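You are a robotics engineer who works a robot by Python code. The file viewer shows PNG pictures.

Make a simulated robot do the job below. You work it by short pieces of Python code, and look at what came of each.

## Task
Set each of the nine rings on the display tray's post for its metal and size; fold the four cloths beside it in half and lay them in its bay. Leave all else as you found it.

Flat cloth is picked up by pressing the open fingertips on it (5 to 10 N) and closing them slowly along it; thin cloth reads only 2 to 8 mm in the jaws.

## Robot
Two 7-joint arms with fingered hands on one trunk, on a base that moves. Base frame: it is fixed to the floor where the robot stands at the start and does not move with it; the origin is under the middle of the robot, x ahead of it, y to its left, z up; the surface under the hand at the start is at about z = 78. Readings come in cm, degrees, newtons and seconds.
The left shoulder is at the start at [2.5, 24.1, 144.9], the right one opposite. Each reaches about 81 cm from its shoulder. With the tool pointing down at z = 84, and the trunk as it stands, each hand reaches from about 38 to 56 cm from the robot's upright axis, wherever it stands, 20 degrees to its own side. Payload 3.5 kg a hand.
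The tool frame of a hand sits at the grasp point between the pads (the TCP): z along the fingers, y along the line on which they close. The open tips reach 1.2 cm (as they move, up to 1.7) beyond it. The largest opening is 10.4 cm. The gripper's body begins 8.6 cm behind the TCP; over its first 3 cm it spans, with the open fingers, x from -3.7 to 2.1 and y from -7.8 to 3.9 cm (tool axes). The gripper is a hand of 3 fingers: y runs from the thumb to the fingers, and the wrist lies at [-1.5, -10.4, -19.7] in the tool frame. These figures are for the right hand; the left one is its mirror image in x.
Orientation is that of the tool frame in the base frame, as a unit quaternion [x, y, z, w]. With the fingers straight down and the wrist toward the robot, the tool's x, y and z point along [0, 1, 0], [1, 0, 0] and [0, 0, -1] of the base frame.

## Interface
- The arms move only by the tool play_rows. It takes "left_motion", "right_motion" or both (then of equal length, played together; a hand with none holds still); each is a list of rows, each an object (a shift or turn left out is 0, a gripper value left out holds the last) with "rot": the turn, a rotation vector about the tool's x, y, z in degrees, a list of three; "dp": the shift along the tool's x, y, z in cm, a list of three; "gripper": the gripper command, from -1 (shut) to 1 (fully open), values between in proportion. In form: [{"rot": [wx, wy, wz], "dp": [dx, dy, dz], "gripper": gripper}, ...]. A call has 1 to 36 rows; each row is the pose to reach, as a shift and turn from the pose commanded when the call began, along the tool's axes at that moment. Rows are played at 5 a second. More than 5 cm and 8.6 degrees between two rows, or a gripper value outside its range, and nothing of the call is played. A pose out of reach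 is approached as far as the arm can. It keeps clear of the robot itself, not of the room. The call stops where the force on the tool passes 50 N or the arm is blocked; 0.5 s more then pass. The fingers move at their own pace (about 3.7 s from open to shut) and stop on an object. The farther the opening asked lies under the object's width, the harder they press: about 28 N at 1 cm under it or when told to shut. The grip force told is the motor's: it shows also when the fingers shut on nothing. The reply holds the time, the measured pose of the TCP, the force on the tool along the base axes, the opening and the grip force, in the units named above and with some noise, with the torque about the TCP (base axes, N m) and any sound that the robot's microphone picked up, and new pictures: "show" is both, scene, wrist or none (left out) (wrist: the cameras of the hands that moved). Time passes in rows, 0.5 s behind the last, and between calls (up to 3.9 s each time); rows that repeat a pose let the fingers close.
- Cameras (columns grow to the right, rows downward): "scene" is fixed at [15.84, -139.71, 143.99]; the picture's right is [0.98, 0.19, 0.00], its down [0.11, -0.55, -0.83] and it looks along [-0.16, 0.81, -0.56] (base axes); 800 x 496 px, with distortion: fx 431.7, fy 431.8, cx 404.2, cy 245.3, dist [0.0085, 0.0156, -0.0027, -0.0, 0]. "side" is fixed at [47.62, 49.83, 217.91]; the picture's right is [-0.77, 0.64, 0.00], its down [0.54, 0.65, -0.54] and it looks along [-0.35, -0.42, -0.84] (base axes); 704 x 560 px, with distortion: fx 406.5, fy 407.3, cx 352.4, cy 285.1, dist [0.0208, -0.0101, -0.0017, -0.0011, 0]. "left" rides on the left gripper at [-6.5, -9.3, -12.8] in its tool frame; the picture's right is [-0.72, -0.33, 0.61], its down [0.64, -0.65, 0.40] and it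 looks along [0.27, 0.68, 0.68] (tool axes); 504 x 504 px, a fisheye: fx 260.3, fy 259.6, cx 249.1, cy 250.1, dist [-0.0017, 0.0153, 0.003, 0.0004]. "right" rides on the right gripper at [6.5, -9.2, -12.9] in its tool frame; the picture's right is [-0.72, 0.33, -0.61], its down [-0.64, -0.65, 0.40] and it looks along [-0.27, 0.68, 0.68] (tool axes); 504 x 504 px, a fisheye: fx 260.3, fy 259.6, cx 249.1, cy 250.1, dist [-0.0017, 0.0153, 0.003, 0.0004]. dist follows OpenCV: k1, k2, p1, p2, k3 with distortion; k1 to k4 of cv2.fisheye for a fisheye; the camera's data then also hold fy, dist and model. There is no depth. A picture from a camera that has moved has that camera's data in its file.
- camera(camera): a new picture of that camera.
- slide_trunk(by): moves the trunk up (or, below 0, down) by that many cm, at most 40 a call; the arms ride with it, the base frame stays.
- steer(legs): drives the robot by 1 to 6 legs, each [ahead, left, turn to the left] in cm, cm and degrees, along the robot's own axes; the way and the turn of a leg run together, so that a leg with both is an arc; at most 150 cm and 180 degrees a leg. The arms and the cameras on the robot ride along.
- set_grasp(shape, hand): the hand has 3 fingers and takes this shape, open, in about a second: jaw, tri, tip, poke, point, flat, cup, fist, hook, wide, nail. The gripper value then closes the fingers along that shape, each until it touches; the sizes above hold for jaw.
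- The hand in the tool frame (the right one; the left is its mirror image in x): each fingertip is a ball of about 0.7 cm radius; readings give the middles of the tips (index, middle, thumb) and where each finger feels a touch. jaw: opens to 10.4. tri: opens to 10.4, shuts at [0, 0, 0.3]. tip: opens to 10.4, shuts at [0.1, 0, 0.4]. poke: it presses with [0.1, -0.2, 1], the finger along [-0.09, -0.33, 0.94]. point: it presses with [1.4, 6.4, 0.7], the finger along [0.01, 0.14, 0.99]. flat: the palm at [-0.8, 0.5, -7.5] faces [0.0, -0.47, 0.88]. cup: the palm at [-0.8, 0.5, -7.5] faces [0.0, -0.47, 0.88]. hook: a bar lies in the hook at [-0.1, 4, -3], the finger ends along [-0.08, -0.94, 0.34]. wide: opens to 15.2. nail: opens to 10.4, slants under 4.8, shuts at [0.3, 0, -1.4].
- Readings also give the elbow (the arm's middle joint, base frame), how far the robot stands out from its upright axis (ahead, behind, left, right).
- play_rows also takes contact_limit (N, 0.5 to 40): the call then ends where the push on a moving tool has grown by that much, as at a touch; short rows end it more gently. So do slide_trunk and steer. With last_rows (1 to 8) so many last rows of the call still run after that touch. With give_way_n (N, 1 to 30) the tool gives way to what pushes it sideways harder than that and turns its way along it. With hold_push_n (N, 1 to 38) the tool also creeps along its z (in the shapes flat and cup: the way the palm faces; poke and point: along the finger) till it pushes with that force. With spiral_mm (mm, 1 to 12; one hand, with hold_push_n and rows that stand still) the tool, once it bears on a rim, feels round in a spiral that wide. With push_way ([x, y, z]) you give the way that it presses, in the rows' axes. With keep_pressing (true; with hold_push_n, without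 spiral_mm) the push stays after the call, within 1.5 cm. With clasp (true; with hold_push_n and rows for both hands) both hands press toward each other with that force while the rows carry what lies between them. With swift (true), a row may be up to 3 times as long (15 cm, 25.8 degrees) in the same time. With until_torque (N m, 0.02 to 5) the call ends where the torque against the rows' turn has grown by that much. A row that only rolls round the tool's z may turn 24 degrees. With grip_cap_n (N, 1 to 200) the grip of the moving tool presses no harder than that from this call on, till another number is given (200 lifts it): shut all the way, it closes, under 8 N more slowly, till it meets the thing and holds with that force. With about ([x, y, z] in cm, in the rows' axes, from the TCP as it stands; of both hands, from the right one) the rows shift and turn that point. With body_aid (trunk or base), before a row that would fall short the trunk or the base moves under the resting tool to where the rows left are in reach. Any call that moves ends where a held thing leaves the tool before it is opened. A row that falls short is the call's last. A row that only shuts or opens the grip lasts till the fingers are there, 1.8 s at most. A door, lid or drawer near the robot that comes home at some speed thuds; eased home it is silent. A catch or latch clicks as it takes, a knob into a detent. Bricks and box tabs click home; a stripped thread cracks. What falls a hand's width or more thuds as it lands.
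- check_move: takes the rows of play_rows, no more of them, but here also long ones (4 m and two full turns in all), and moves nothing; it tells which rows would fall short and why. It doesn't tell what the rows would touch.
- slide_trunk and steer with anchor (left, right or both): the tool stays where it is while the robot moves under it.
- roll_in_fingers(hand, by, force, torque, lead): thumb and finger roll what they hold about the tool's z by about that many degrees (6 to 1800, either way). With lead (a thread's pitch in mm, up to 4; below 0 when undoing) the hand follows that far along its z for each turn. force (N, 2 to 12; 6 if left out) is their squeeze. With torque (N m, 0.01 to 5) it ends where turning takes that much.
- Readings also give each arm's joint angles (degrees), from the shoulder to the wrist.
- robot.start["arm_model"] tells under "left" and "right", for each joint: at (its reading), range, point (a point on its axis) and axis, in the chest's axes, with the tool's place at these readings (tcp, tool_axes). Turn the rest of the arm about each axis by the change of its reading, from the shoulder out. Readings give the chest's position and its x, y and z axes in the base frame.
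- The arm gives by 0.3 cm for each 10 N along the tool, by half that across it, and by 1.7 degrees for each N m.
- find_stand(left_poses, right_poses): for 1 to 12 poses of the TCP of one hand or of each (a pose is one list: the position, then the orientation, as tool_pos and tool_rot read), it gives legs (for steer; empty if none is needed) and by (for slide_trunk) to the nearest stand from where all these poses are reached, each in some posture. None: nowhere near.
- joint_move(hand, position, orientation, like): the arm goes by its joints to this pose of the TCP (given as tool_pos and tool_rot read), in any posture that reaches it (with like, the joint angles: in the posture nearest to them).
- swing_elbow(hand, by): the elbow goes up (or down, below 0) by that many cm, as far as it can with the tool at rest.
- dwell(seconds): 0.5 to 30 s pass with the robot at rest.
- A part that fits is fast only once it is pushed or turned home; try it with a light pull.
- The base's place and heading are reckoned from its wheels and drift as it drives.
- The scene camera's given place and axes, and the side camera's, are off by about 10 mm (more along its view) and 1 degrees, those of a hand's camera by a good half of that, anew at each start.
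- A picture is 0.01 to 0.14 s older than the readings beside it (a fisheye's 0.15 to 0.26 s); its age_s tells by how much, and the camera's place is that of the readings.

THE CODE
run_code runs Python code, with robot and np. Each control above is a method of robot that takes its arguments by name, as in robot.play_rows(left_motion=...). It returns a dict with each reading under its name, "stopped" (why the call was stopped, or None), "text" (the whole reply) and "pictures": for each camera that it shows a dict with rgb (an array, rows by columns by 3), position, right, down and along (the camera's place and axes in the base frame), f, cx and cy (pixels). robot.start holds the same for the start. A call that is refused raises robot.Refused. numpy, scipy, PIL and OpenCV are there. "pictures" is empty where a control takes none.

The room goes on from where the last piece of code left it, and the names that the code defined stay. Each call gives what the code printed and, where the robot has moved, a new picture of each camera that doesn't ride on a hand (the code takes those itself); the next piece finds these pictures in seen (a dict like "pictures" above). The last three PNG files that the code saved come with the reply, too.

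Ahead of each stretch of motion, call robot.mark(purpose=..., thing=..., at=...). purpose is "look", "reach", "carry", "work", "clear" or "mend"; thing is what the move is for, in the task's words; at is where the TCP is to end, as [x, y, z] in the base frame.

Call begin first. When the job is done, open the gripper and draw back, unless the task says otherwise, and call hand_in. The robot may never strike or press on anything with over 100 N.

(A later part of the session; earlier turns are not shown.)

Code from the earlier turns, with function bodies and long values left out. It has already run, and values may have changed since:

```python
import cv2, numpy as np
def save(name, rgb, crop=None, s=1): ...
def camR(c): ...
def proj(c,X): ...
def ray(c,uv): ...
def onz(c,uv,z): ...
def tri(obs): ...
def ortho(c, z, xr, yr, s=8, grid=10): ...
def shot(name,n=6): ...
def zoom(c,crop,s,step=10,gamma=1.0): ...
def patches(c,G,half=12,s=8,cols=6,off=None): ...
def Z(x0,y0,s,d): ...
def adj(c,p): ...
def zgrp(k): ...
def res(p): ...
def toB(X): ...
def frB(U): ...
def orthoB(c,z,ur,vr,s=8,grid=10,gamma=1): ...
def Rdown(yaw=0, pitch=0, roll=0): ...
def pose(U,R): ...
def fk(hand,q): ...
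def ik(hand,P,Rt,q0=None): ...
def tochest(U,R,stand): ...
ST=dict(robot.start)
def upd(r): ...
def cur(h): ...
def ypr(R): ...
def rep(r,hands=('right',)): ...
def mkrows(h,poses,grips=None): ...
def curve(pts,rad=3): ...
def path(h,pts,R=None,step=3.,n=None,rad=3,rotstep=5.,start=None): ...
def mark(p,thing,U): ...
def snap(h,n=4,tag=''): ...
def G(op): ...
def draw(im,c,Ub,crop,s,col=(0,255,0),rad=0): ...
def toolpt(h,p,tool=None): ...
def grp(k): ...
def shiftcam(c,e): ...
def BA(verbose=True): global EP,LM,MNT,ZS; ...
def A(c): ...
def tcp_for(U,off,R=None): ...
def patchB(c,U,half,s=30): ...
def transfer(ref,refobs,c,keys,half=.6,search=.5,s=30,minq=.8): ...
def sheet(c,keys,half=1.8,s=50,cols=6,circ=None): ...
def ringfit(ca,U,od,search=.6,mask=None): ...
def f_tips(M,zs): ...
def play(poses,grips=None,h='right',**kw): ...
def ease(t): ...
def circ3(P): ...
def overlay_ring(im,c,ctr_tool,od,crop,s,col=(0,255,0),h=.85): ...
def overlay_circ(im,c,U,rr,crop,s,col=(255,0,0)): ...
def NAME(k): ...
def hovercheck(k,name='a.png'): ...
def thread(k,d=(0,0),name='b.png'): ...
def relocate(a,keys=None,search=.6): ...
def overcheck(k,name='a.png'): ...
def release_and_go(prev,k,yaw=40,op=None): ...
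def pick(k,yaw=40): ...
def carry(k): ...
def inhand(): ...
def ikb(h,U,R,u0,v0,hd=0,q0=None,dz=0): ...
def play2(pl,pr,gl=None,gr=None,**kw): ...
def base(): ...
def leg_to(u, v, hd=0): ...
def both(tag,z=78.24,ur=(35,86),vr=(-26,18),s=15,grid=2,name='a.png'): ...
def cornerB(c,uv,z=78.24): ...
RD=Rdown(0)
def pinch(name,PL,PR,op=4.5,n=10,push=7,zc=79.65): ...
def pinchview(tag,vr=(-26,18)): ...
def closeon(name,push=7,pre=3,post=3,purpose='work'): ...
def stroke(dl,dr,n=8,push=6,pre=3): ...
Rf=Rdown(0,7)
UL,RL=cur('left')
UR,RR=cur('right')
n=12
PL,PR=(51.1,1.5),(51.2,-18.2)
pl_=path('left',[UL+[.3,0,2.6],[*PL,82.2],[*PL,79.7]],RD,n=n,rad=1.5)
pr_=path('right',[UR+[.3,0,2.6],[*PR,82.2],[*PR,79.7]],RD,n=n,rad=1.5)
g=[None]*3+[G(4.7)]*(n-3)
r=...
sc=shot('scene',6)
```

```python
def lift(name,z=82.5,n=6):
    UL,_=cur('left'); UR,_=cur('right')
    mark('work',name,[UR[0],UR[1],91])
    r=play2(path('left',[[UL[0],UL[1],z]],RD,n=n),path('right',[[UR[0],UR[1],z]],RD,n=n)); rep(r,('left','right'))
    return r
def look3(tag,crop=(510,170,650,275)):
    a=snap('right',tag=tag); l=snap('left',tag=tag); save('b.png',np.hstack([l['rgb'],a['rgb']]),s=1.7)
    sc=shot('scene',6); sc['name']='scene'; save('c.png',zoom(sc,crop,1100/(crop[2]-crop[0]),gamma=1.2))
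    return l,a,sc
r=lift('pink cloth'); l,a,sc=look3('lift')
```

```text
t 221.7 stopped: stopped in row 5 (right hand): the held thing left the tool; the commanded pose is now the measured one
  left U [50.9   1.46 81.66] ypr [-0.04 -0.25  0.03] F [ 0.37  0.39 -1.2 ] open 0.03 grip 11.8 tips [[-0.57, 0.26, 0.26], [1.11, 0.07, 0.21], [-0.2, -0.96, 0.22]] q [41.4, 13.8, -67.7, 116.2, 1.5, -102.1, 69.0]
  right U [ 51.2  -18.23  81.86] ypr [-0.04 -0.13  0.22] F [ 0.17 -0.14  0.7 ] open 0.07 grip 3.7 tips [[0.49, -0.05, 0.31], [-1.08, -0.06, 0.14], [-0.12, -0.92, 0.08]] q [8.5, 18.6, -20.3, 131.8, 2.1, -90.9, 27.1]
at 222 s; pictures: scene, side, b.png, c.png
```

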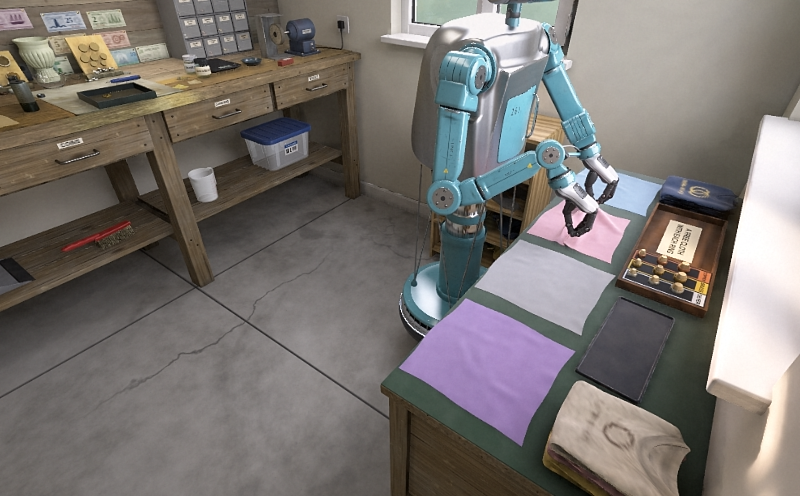

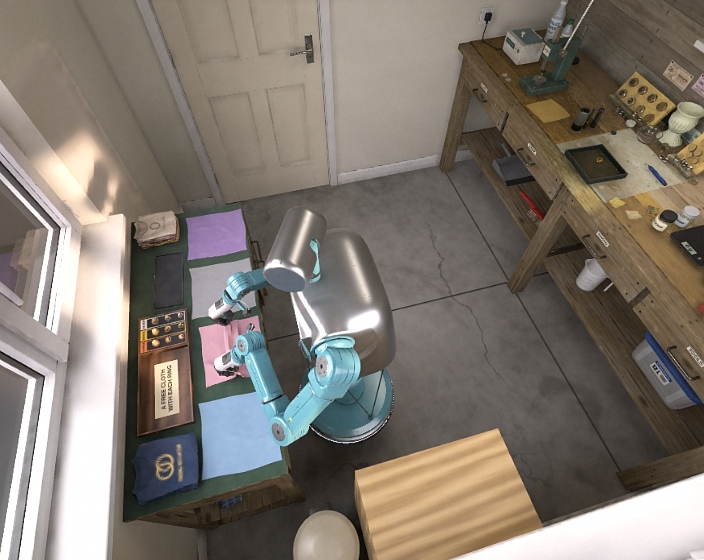

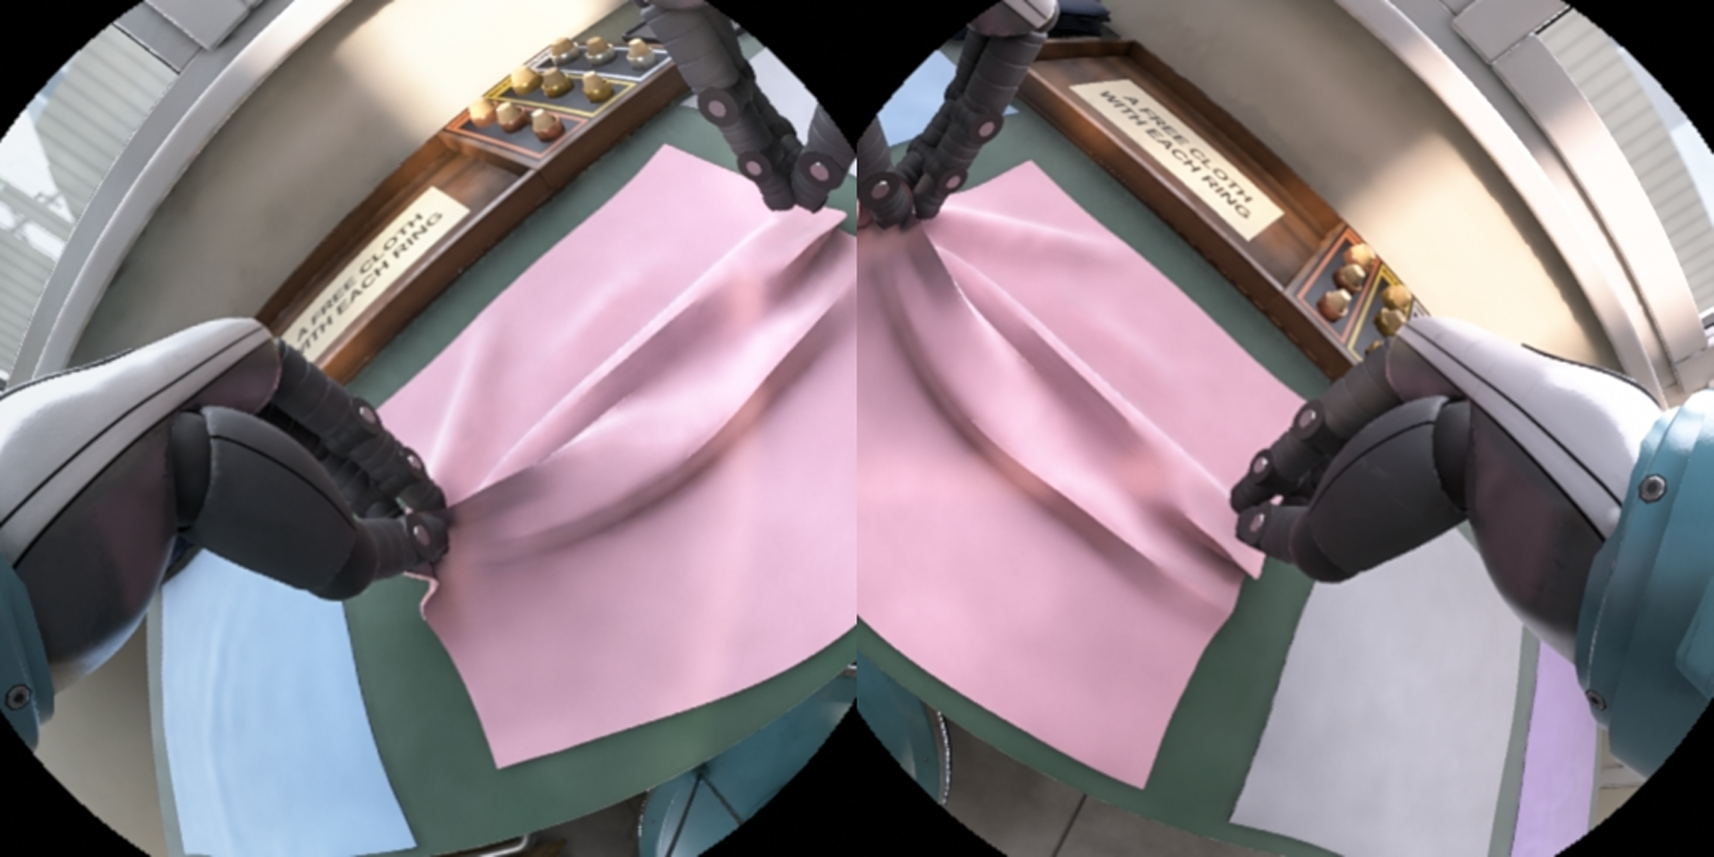

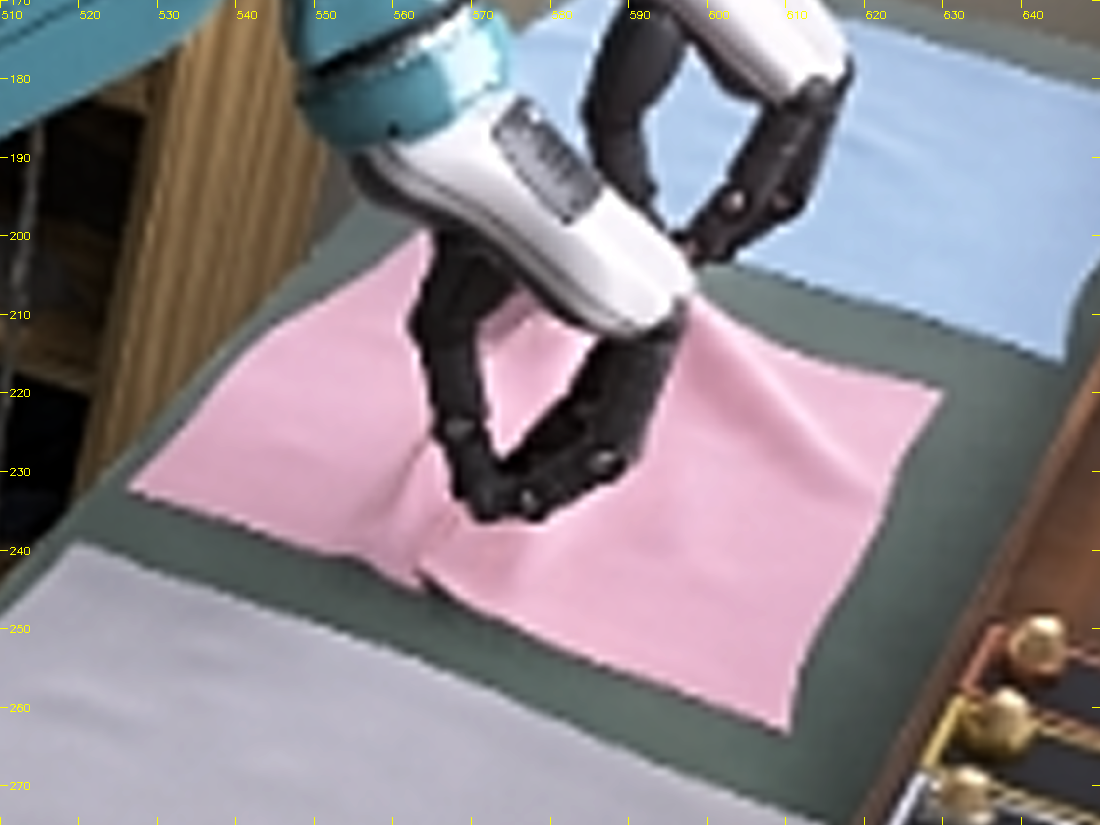

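```python
mark('mend','pink cloth',[51.2,-18.2,81.9])
r=upd(robot.play_rows(right_motion=[dict(gripper=G(4.0))])); rep(r,('left','right'))
l,a=pinchview('right open')
sc=shot('scene',8); sc['name']='scene'; crop=(520,205,630,275); im=zoom(sc,crop,11,gamma=1.3)
draw(im,A(sc),[[u,-20.8,78.2] for u in range(40,64,2)],crop[:2],11); save('c.png',im)
```

```text
t 222.8 stopped: None
  left U [50.91  1.46 81.67] ypr [-0.04 -0.25  0.03] F [ 0.32  0.26 -1.  ] open 0.03 grip 12.3 tips [[-0.57, 0.26, 0.26], [1.11, 0.07, 0.21], [-0.2, -0.96, 0.22]] q [41.4, 13.8, -67.7, 116.2, 1.5, -102.1, 68.9]
  right U [ 51.2  -18.23  81.87] ypr [ 0.12 -0.29  0.19] F [ 0.22 -0.01  1.  ] open 3.66 grip 0.1 tips [[0.48, 2.67, 0.42], [-1.11, 2.69, 0.36], [0.05, -2.96, 0.29]] q [8.5, 18.6, -20.3, 131.8, 2.2, -90.9, 27.1]
at 223 s; pictures: scene, side, a.png, b.png, c.png
```

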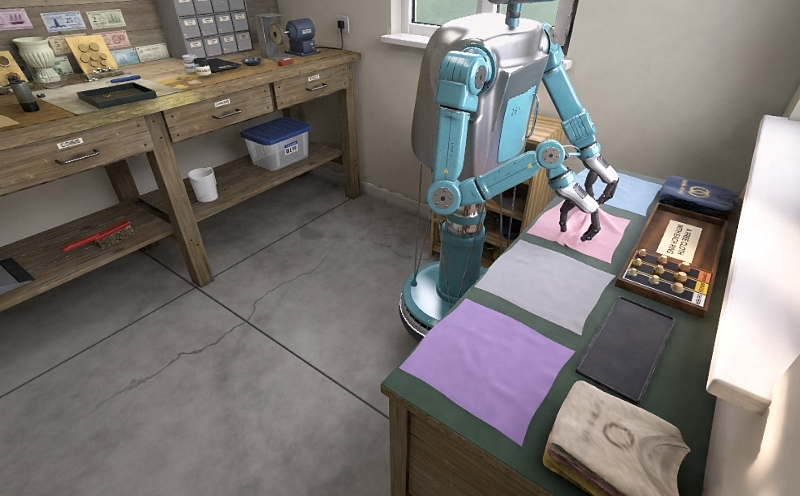

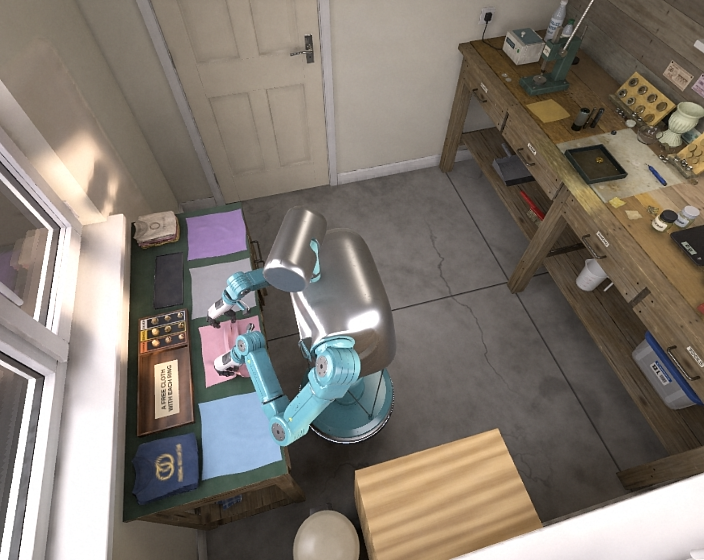

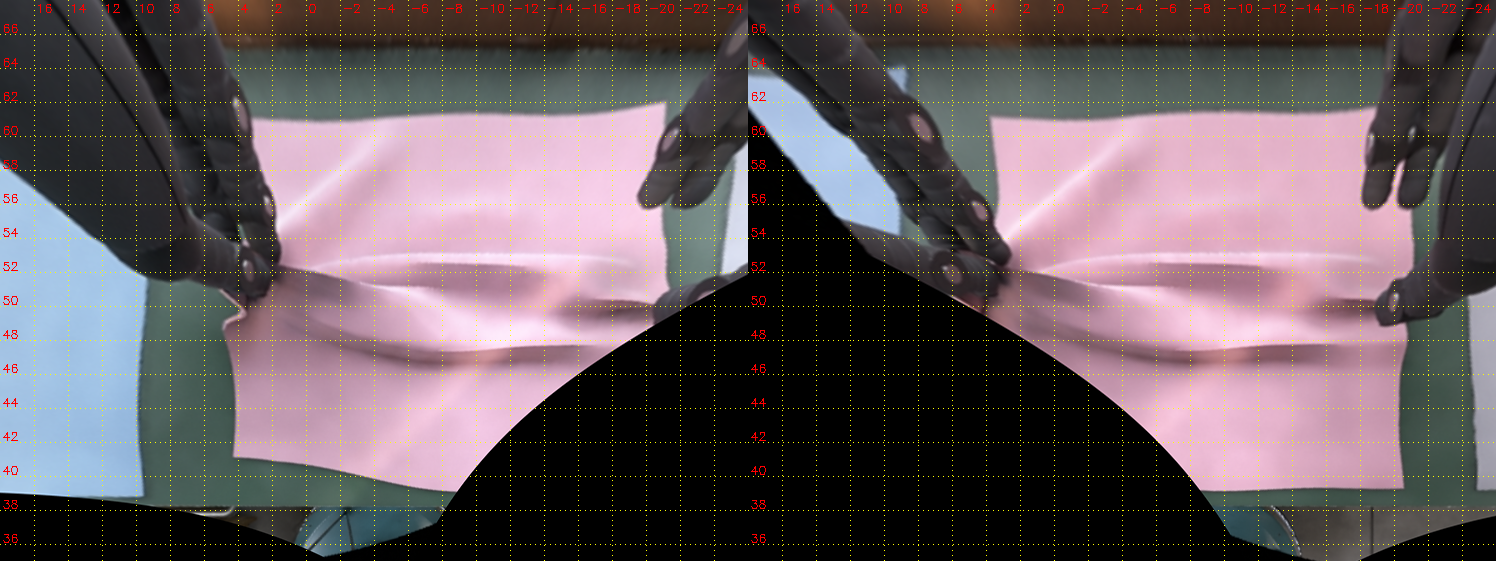

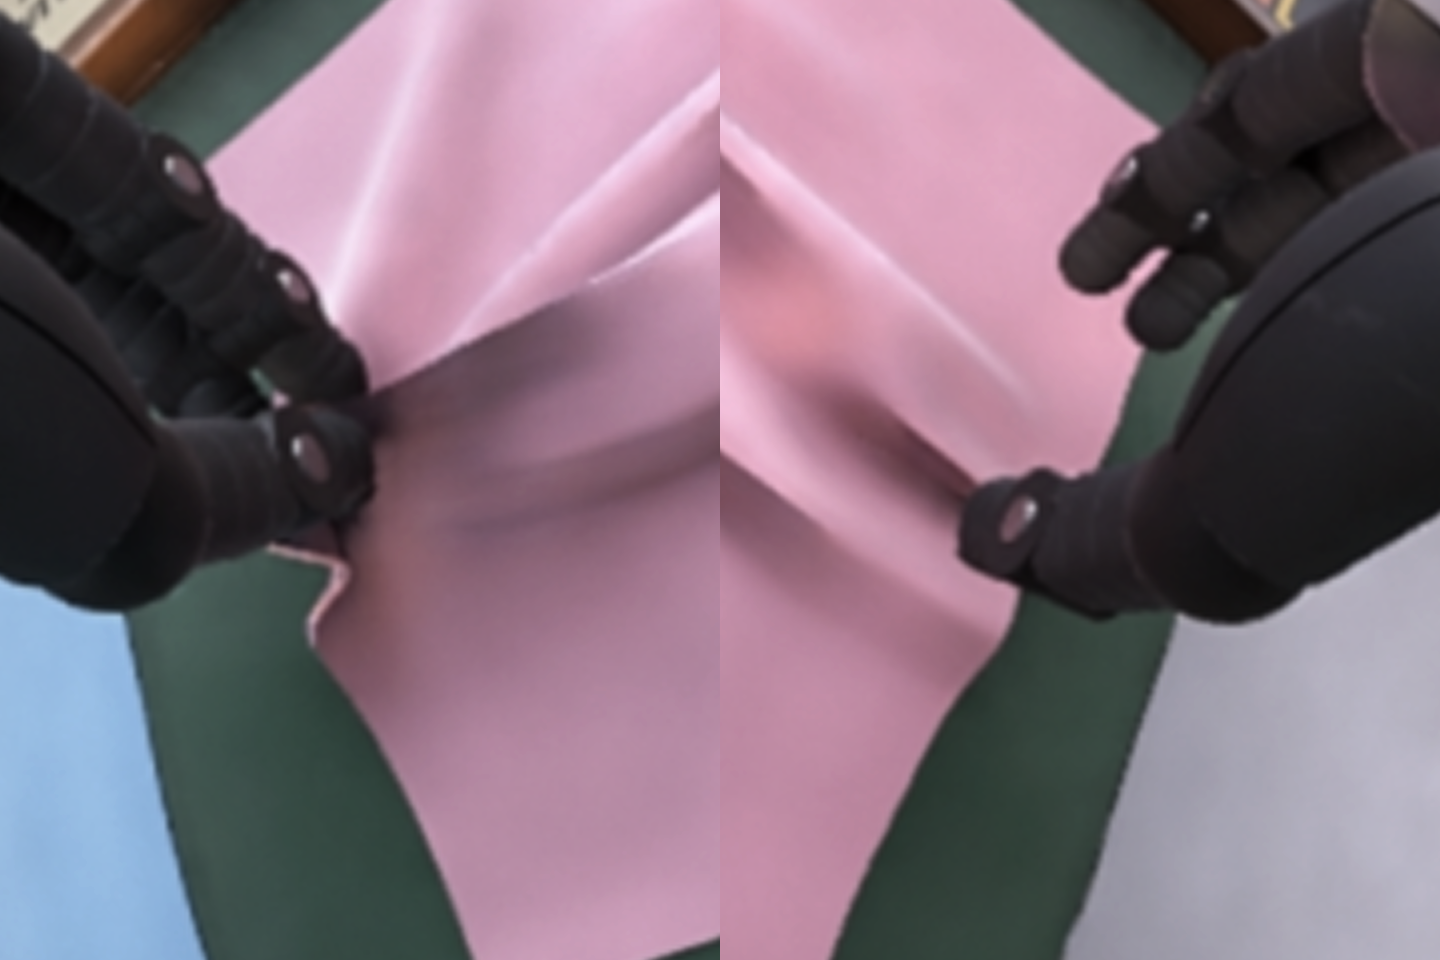

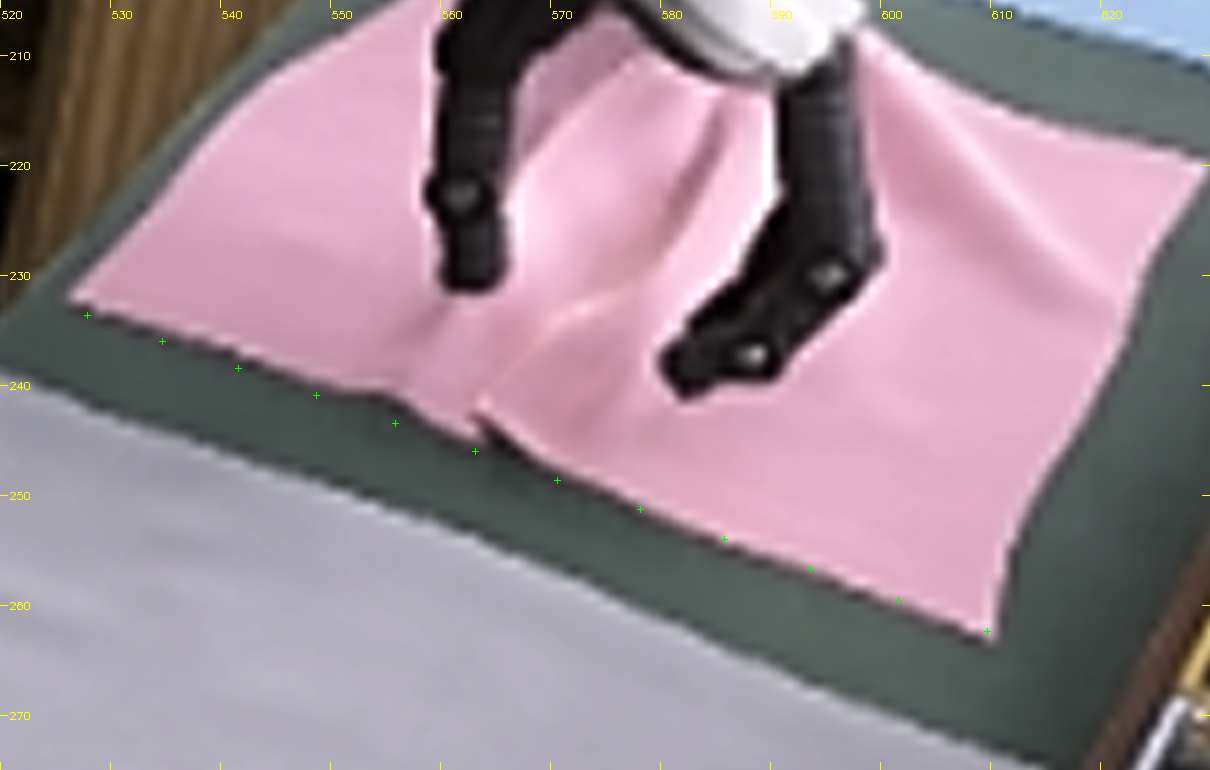

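```python
def close1(h,name,push=8,pre=3,post=5,cap=14,purpose='mend'):
    mark(purpose,name,cur(h)[0])
    rows=[dict(dp=[0,0,0])]*pre+[dict(gripper=-1)]*post
    r=upd(robot.play_rows(**{h+'_motion':rows},hold_push_n=push,grip_cap_n=cap)); rep(r,(h,)); return r
r=play(path('right',[[50.1,-18.4,81.2],[50.1,-18.4,79.6]],RD,n=6,rad=1)); rep(r)
r=close1('right','pink cloth')
l,a=pinchview('right repinch')
sc=shot('scene',8); sc['name']='scene'; crop=(520,205,630,275); im=zoom(sc,crop,11,gamma=1.3); save('c.png',im)
```

```text
t 224.5 stopped: None
  right U [ 50.1  -18.41  79.63] ypr [ 0.12  0.13 -0.22] F [ 0.52 -0.42  1.4 ] open 3.66 grip 0.0 tips [[0.48, 2.67, 0.42], [-1.11, 2.69, 0.36], [0.05, -2.96, 0.29]] q [4.1, 19.6, -20.9, 131.0, -0.1, -85.7, 27.9]
t 228.3 stopped: None
  right U [ 50.11 -18.22  79.19] ypr [ 0.12  0.1  -0.06] F [-0.54  3.16  7.9 ] open 0.03 grip 13.7 tips [[0.23, 0.0, 0.34], [-1.08, -0.1, 0.27], [-0.09, -1.5, 0.2]] q [3.7, 19.4, -21.1, 130.2, -0.3, -84.6, 28.1]
at 228 s; pictures: scene, side, a.png, b.png, c.png
```

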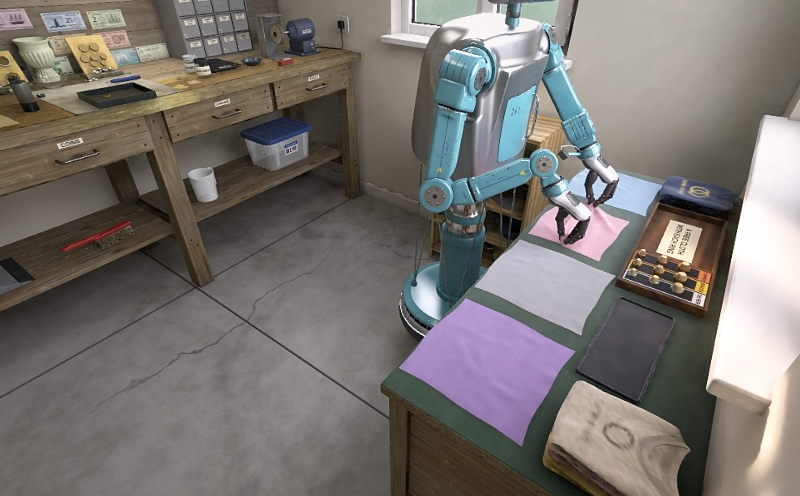

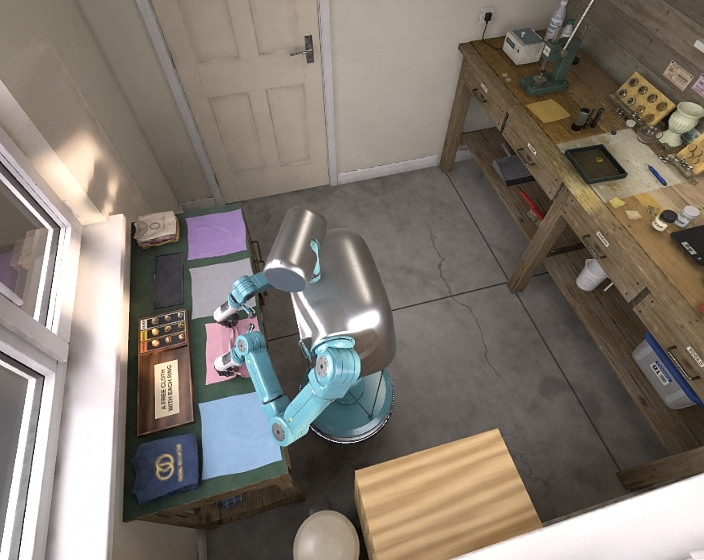

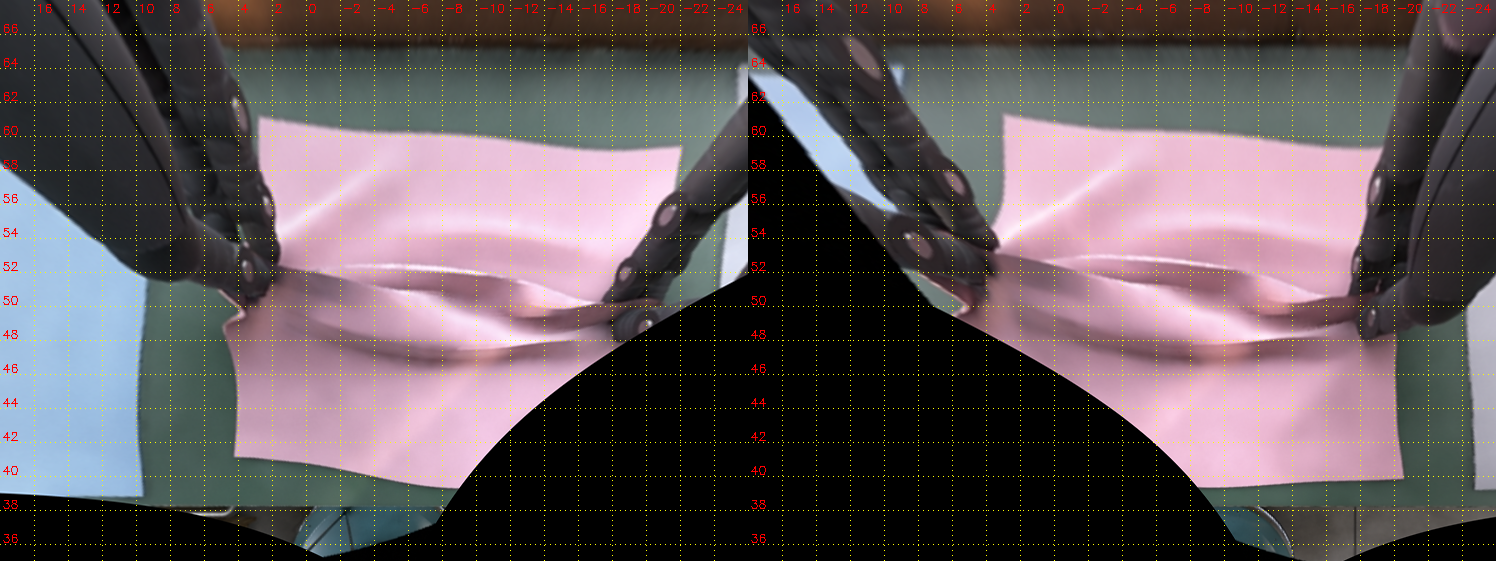

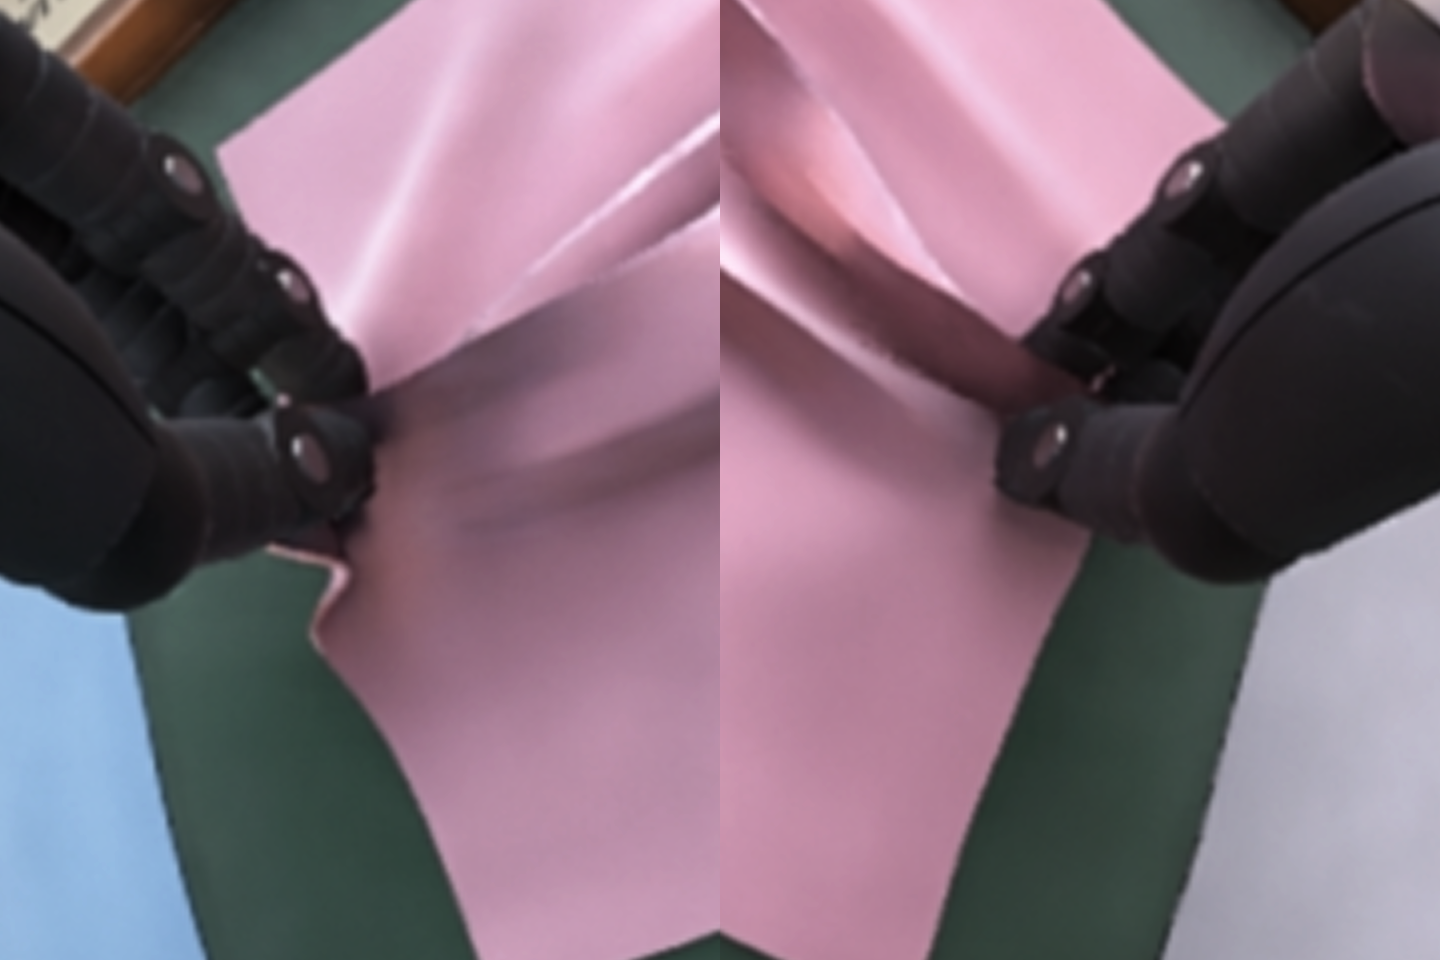

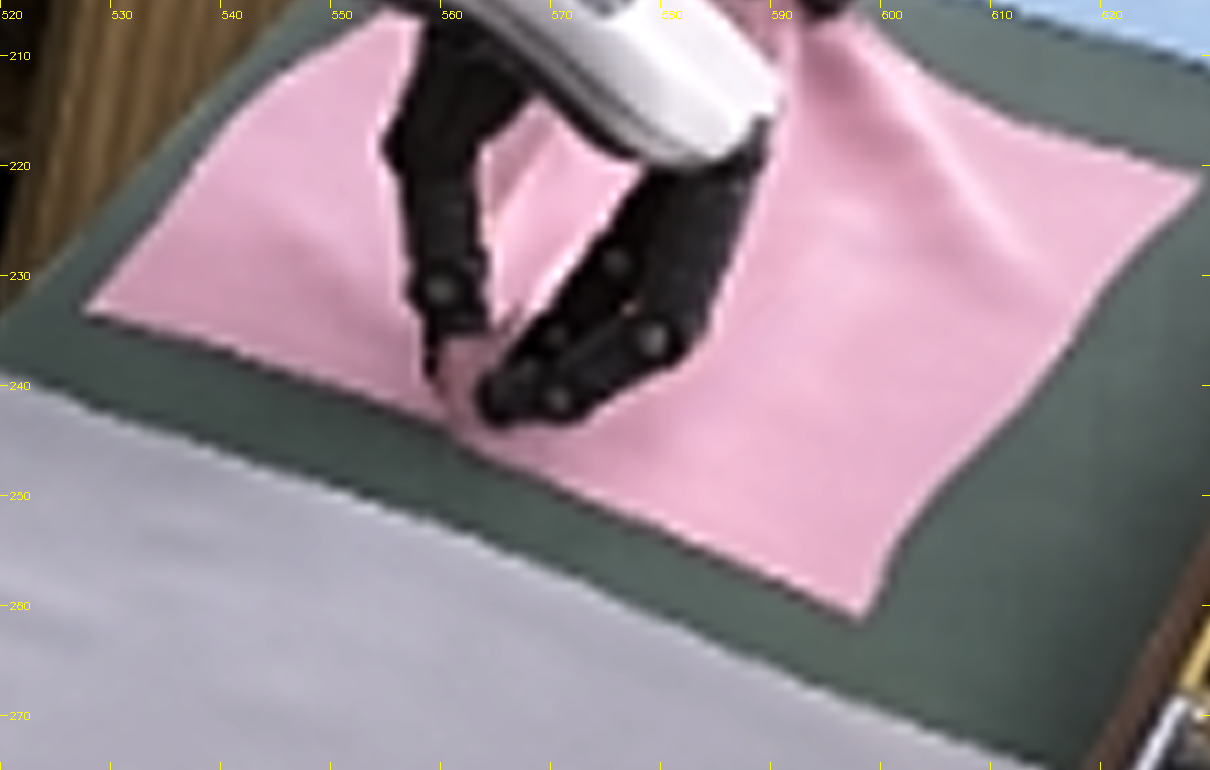

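```python
l,a,sc=look3('pre-lift')
both('pre-lift2',ur=(35,86),vr=(-28,20),s=14)
print(cur('left')[0],cur('right')[0],ST['left_opening'],ST['right_opening'],ST['left_finger_force'],ST['right_finger_force'])
```

```text
[50.89  1.5  81.67] [ 50.11 -18.22  79.19] 0.03 0.03 12.0 13.7
at 228 s; pictures: b.png, c.png, a.png
```

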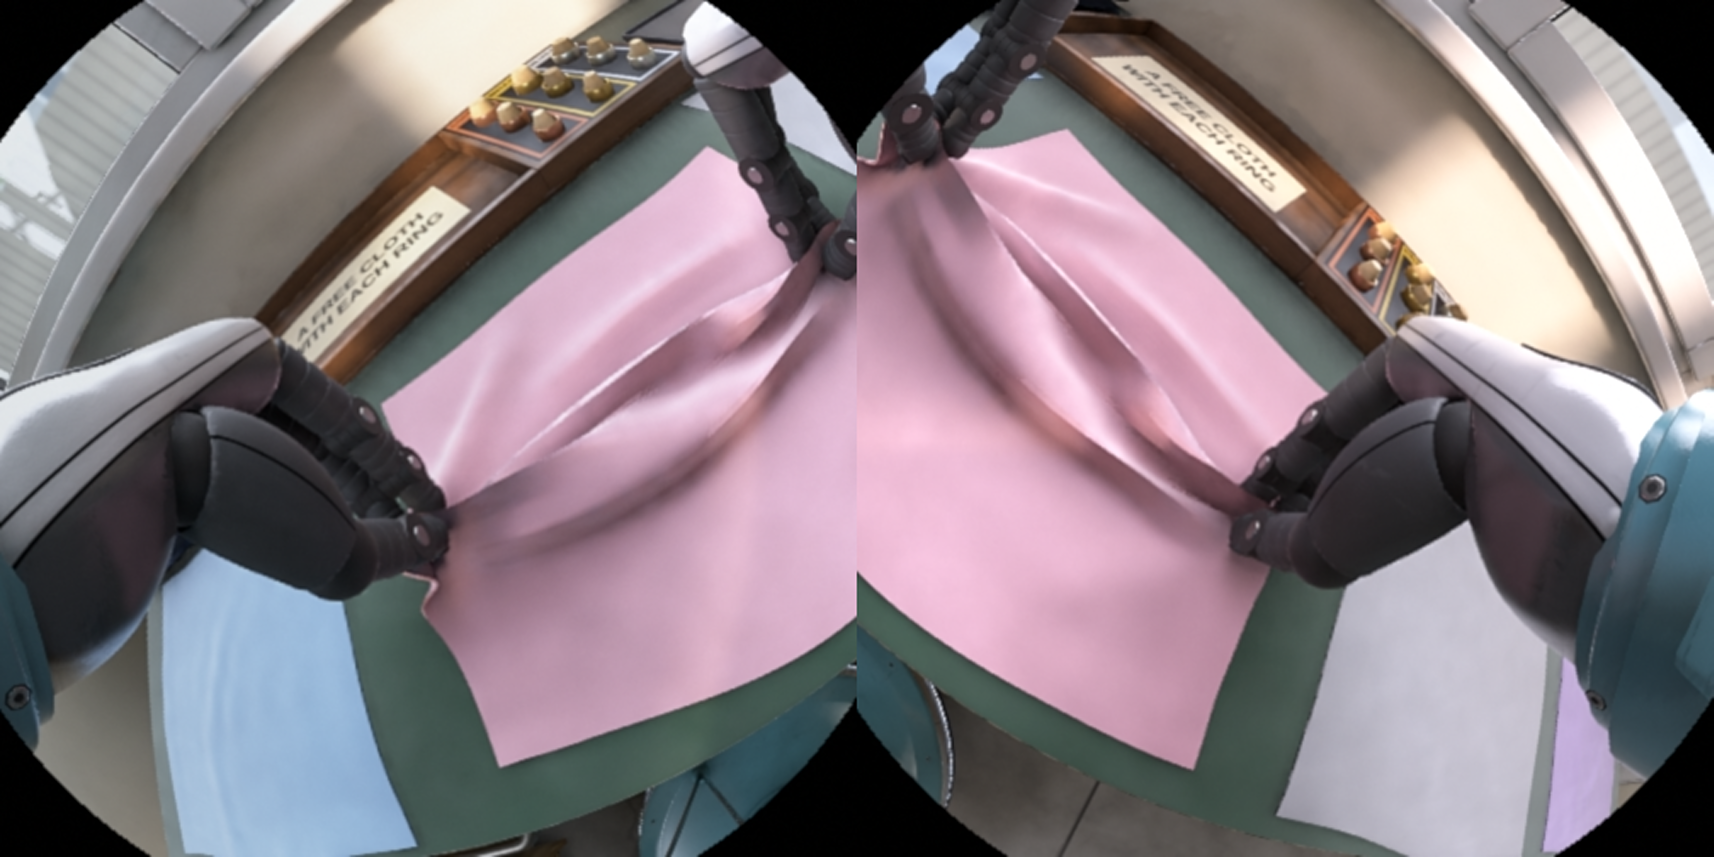

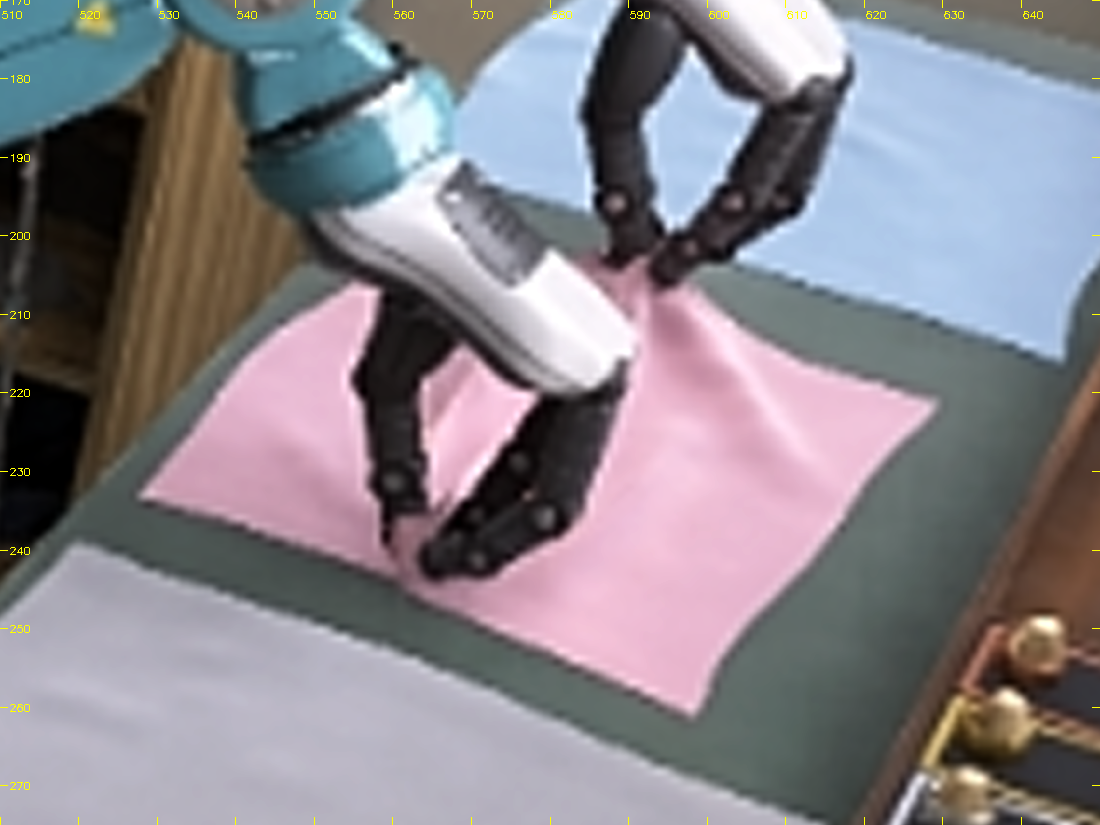

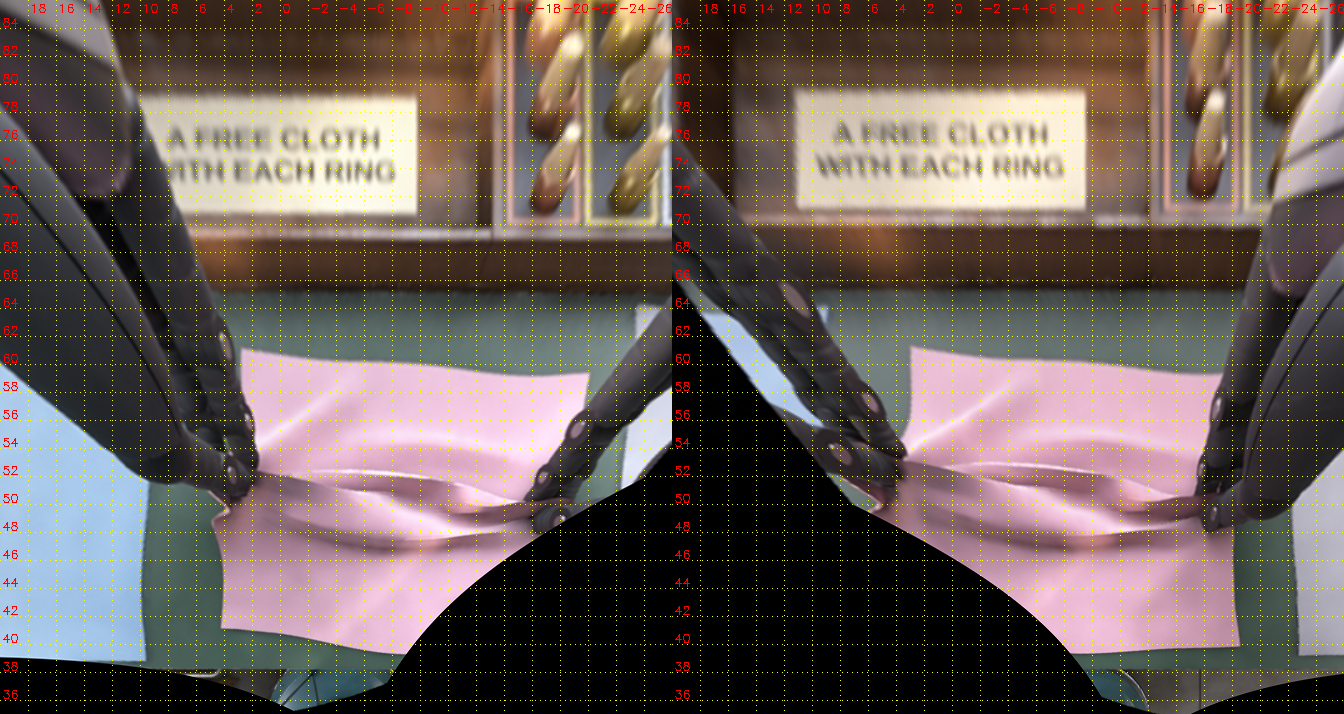

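```python
mark('work','pink cloth',[50.8,-18.3,90])
n=7
r=play2(path('left',[[50.9,1.5,83.5]],RD,n=n),path('right',[[50.3,-18.3,83.5]],RD,n=n)); rep(r,('left','right'))
l,a,sc=look3('lift1')
```

```text
t 230.2 stopped: None
  left U [50.92  1.46 83.52] ypr [-0.04 -0.25  0.03] F [ 0.16  0.62 -1.4 ] open 0.03 grip 11.8 tips [[-0.57, 0.26, 0.26], [1.11, 0.07, 0.21], [-0.2, -0.96, 0.22]] q [42.6, 13.0, -66.4, 118.2, 2.6, -105.3, 67.9]
  right U [ 50.27 -18.49  83.15] ypr [-0.2  -0.1   0.06] F [0.47 0.65 0.3 ] open 0.0 grip 14.0 tips [[0.38, -0.05, 0.34], [-1.1, -0.25, 0.33], [-0.14, -1.48, 0.23]] q [8.1, 18.7, -19.7, 135.2, 2.1, -93.9, 26.9]
at 230 s; pictures: scene, side, b.png, c.png
```

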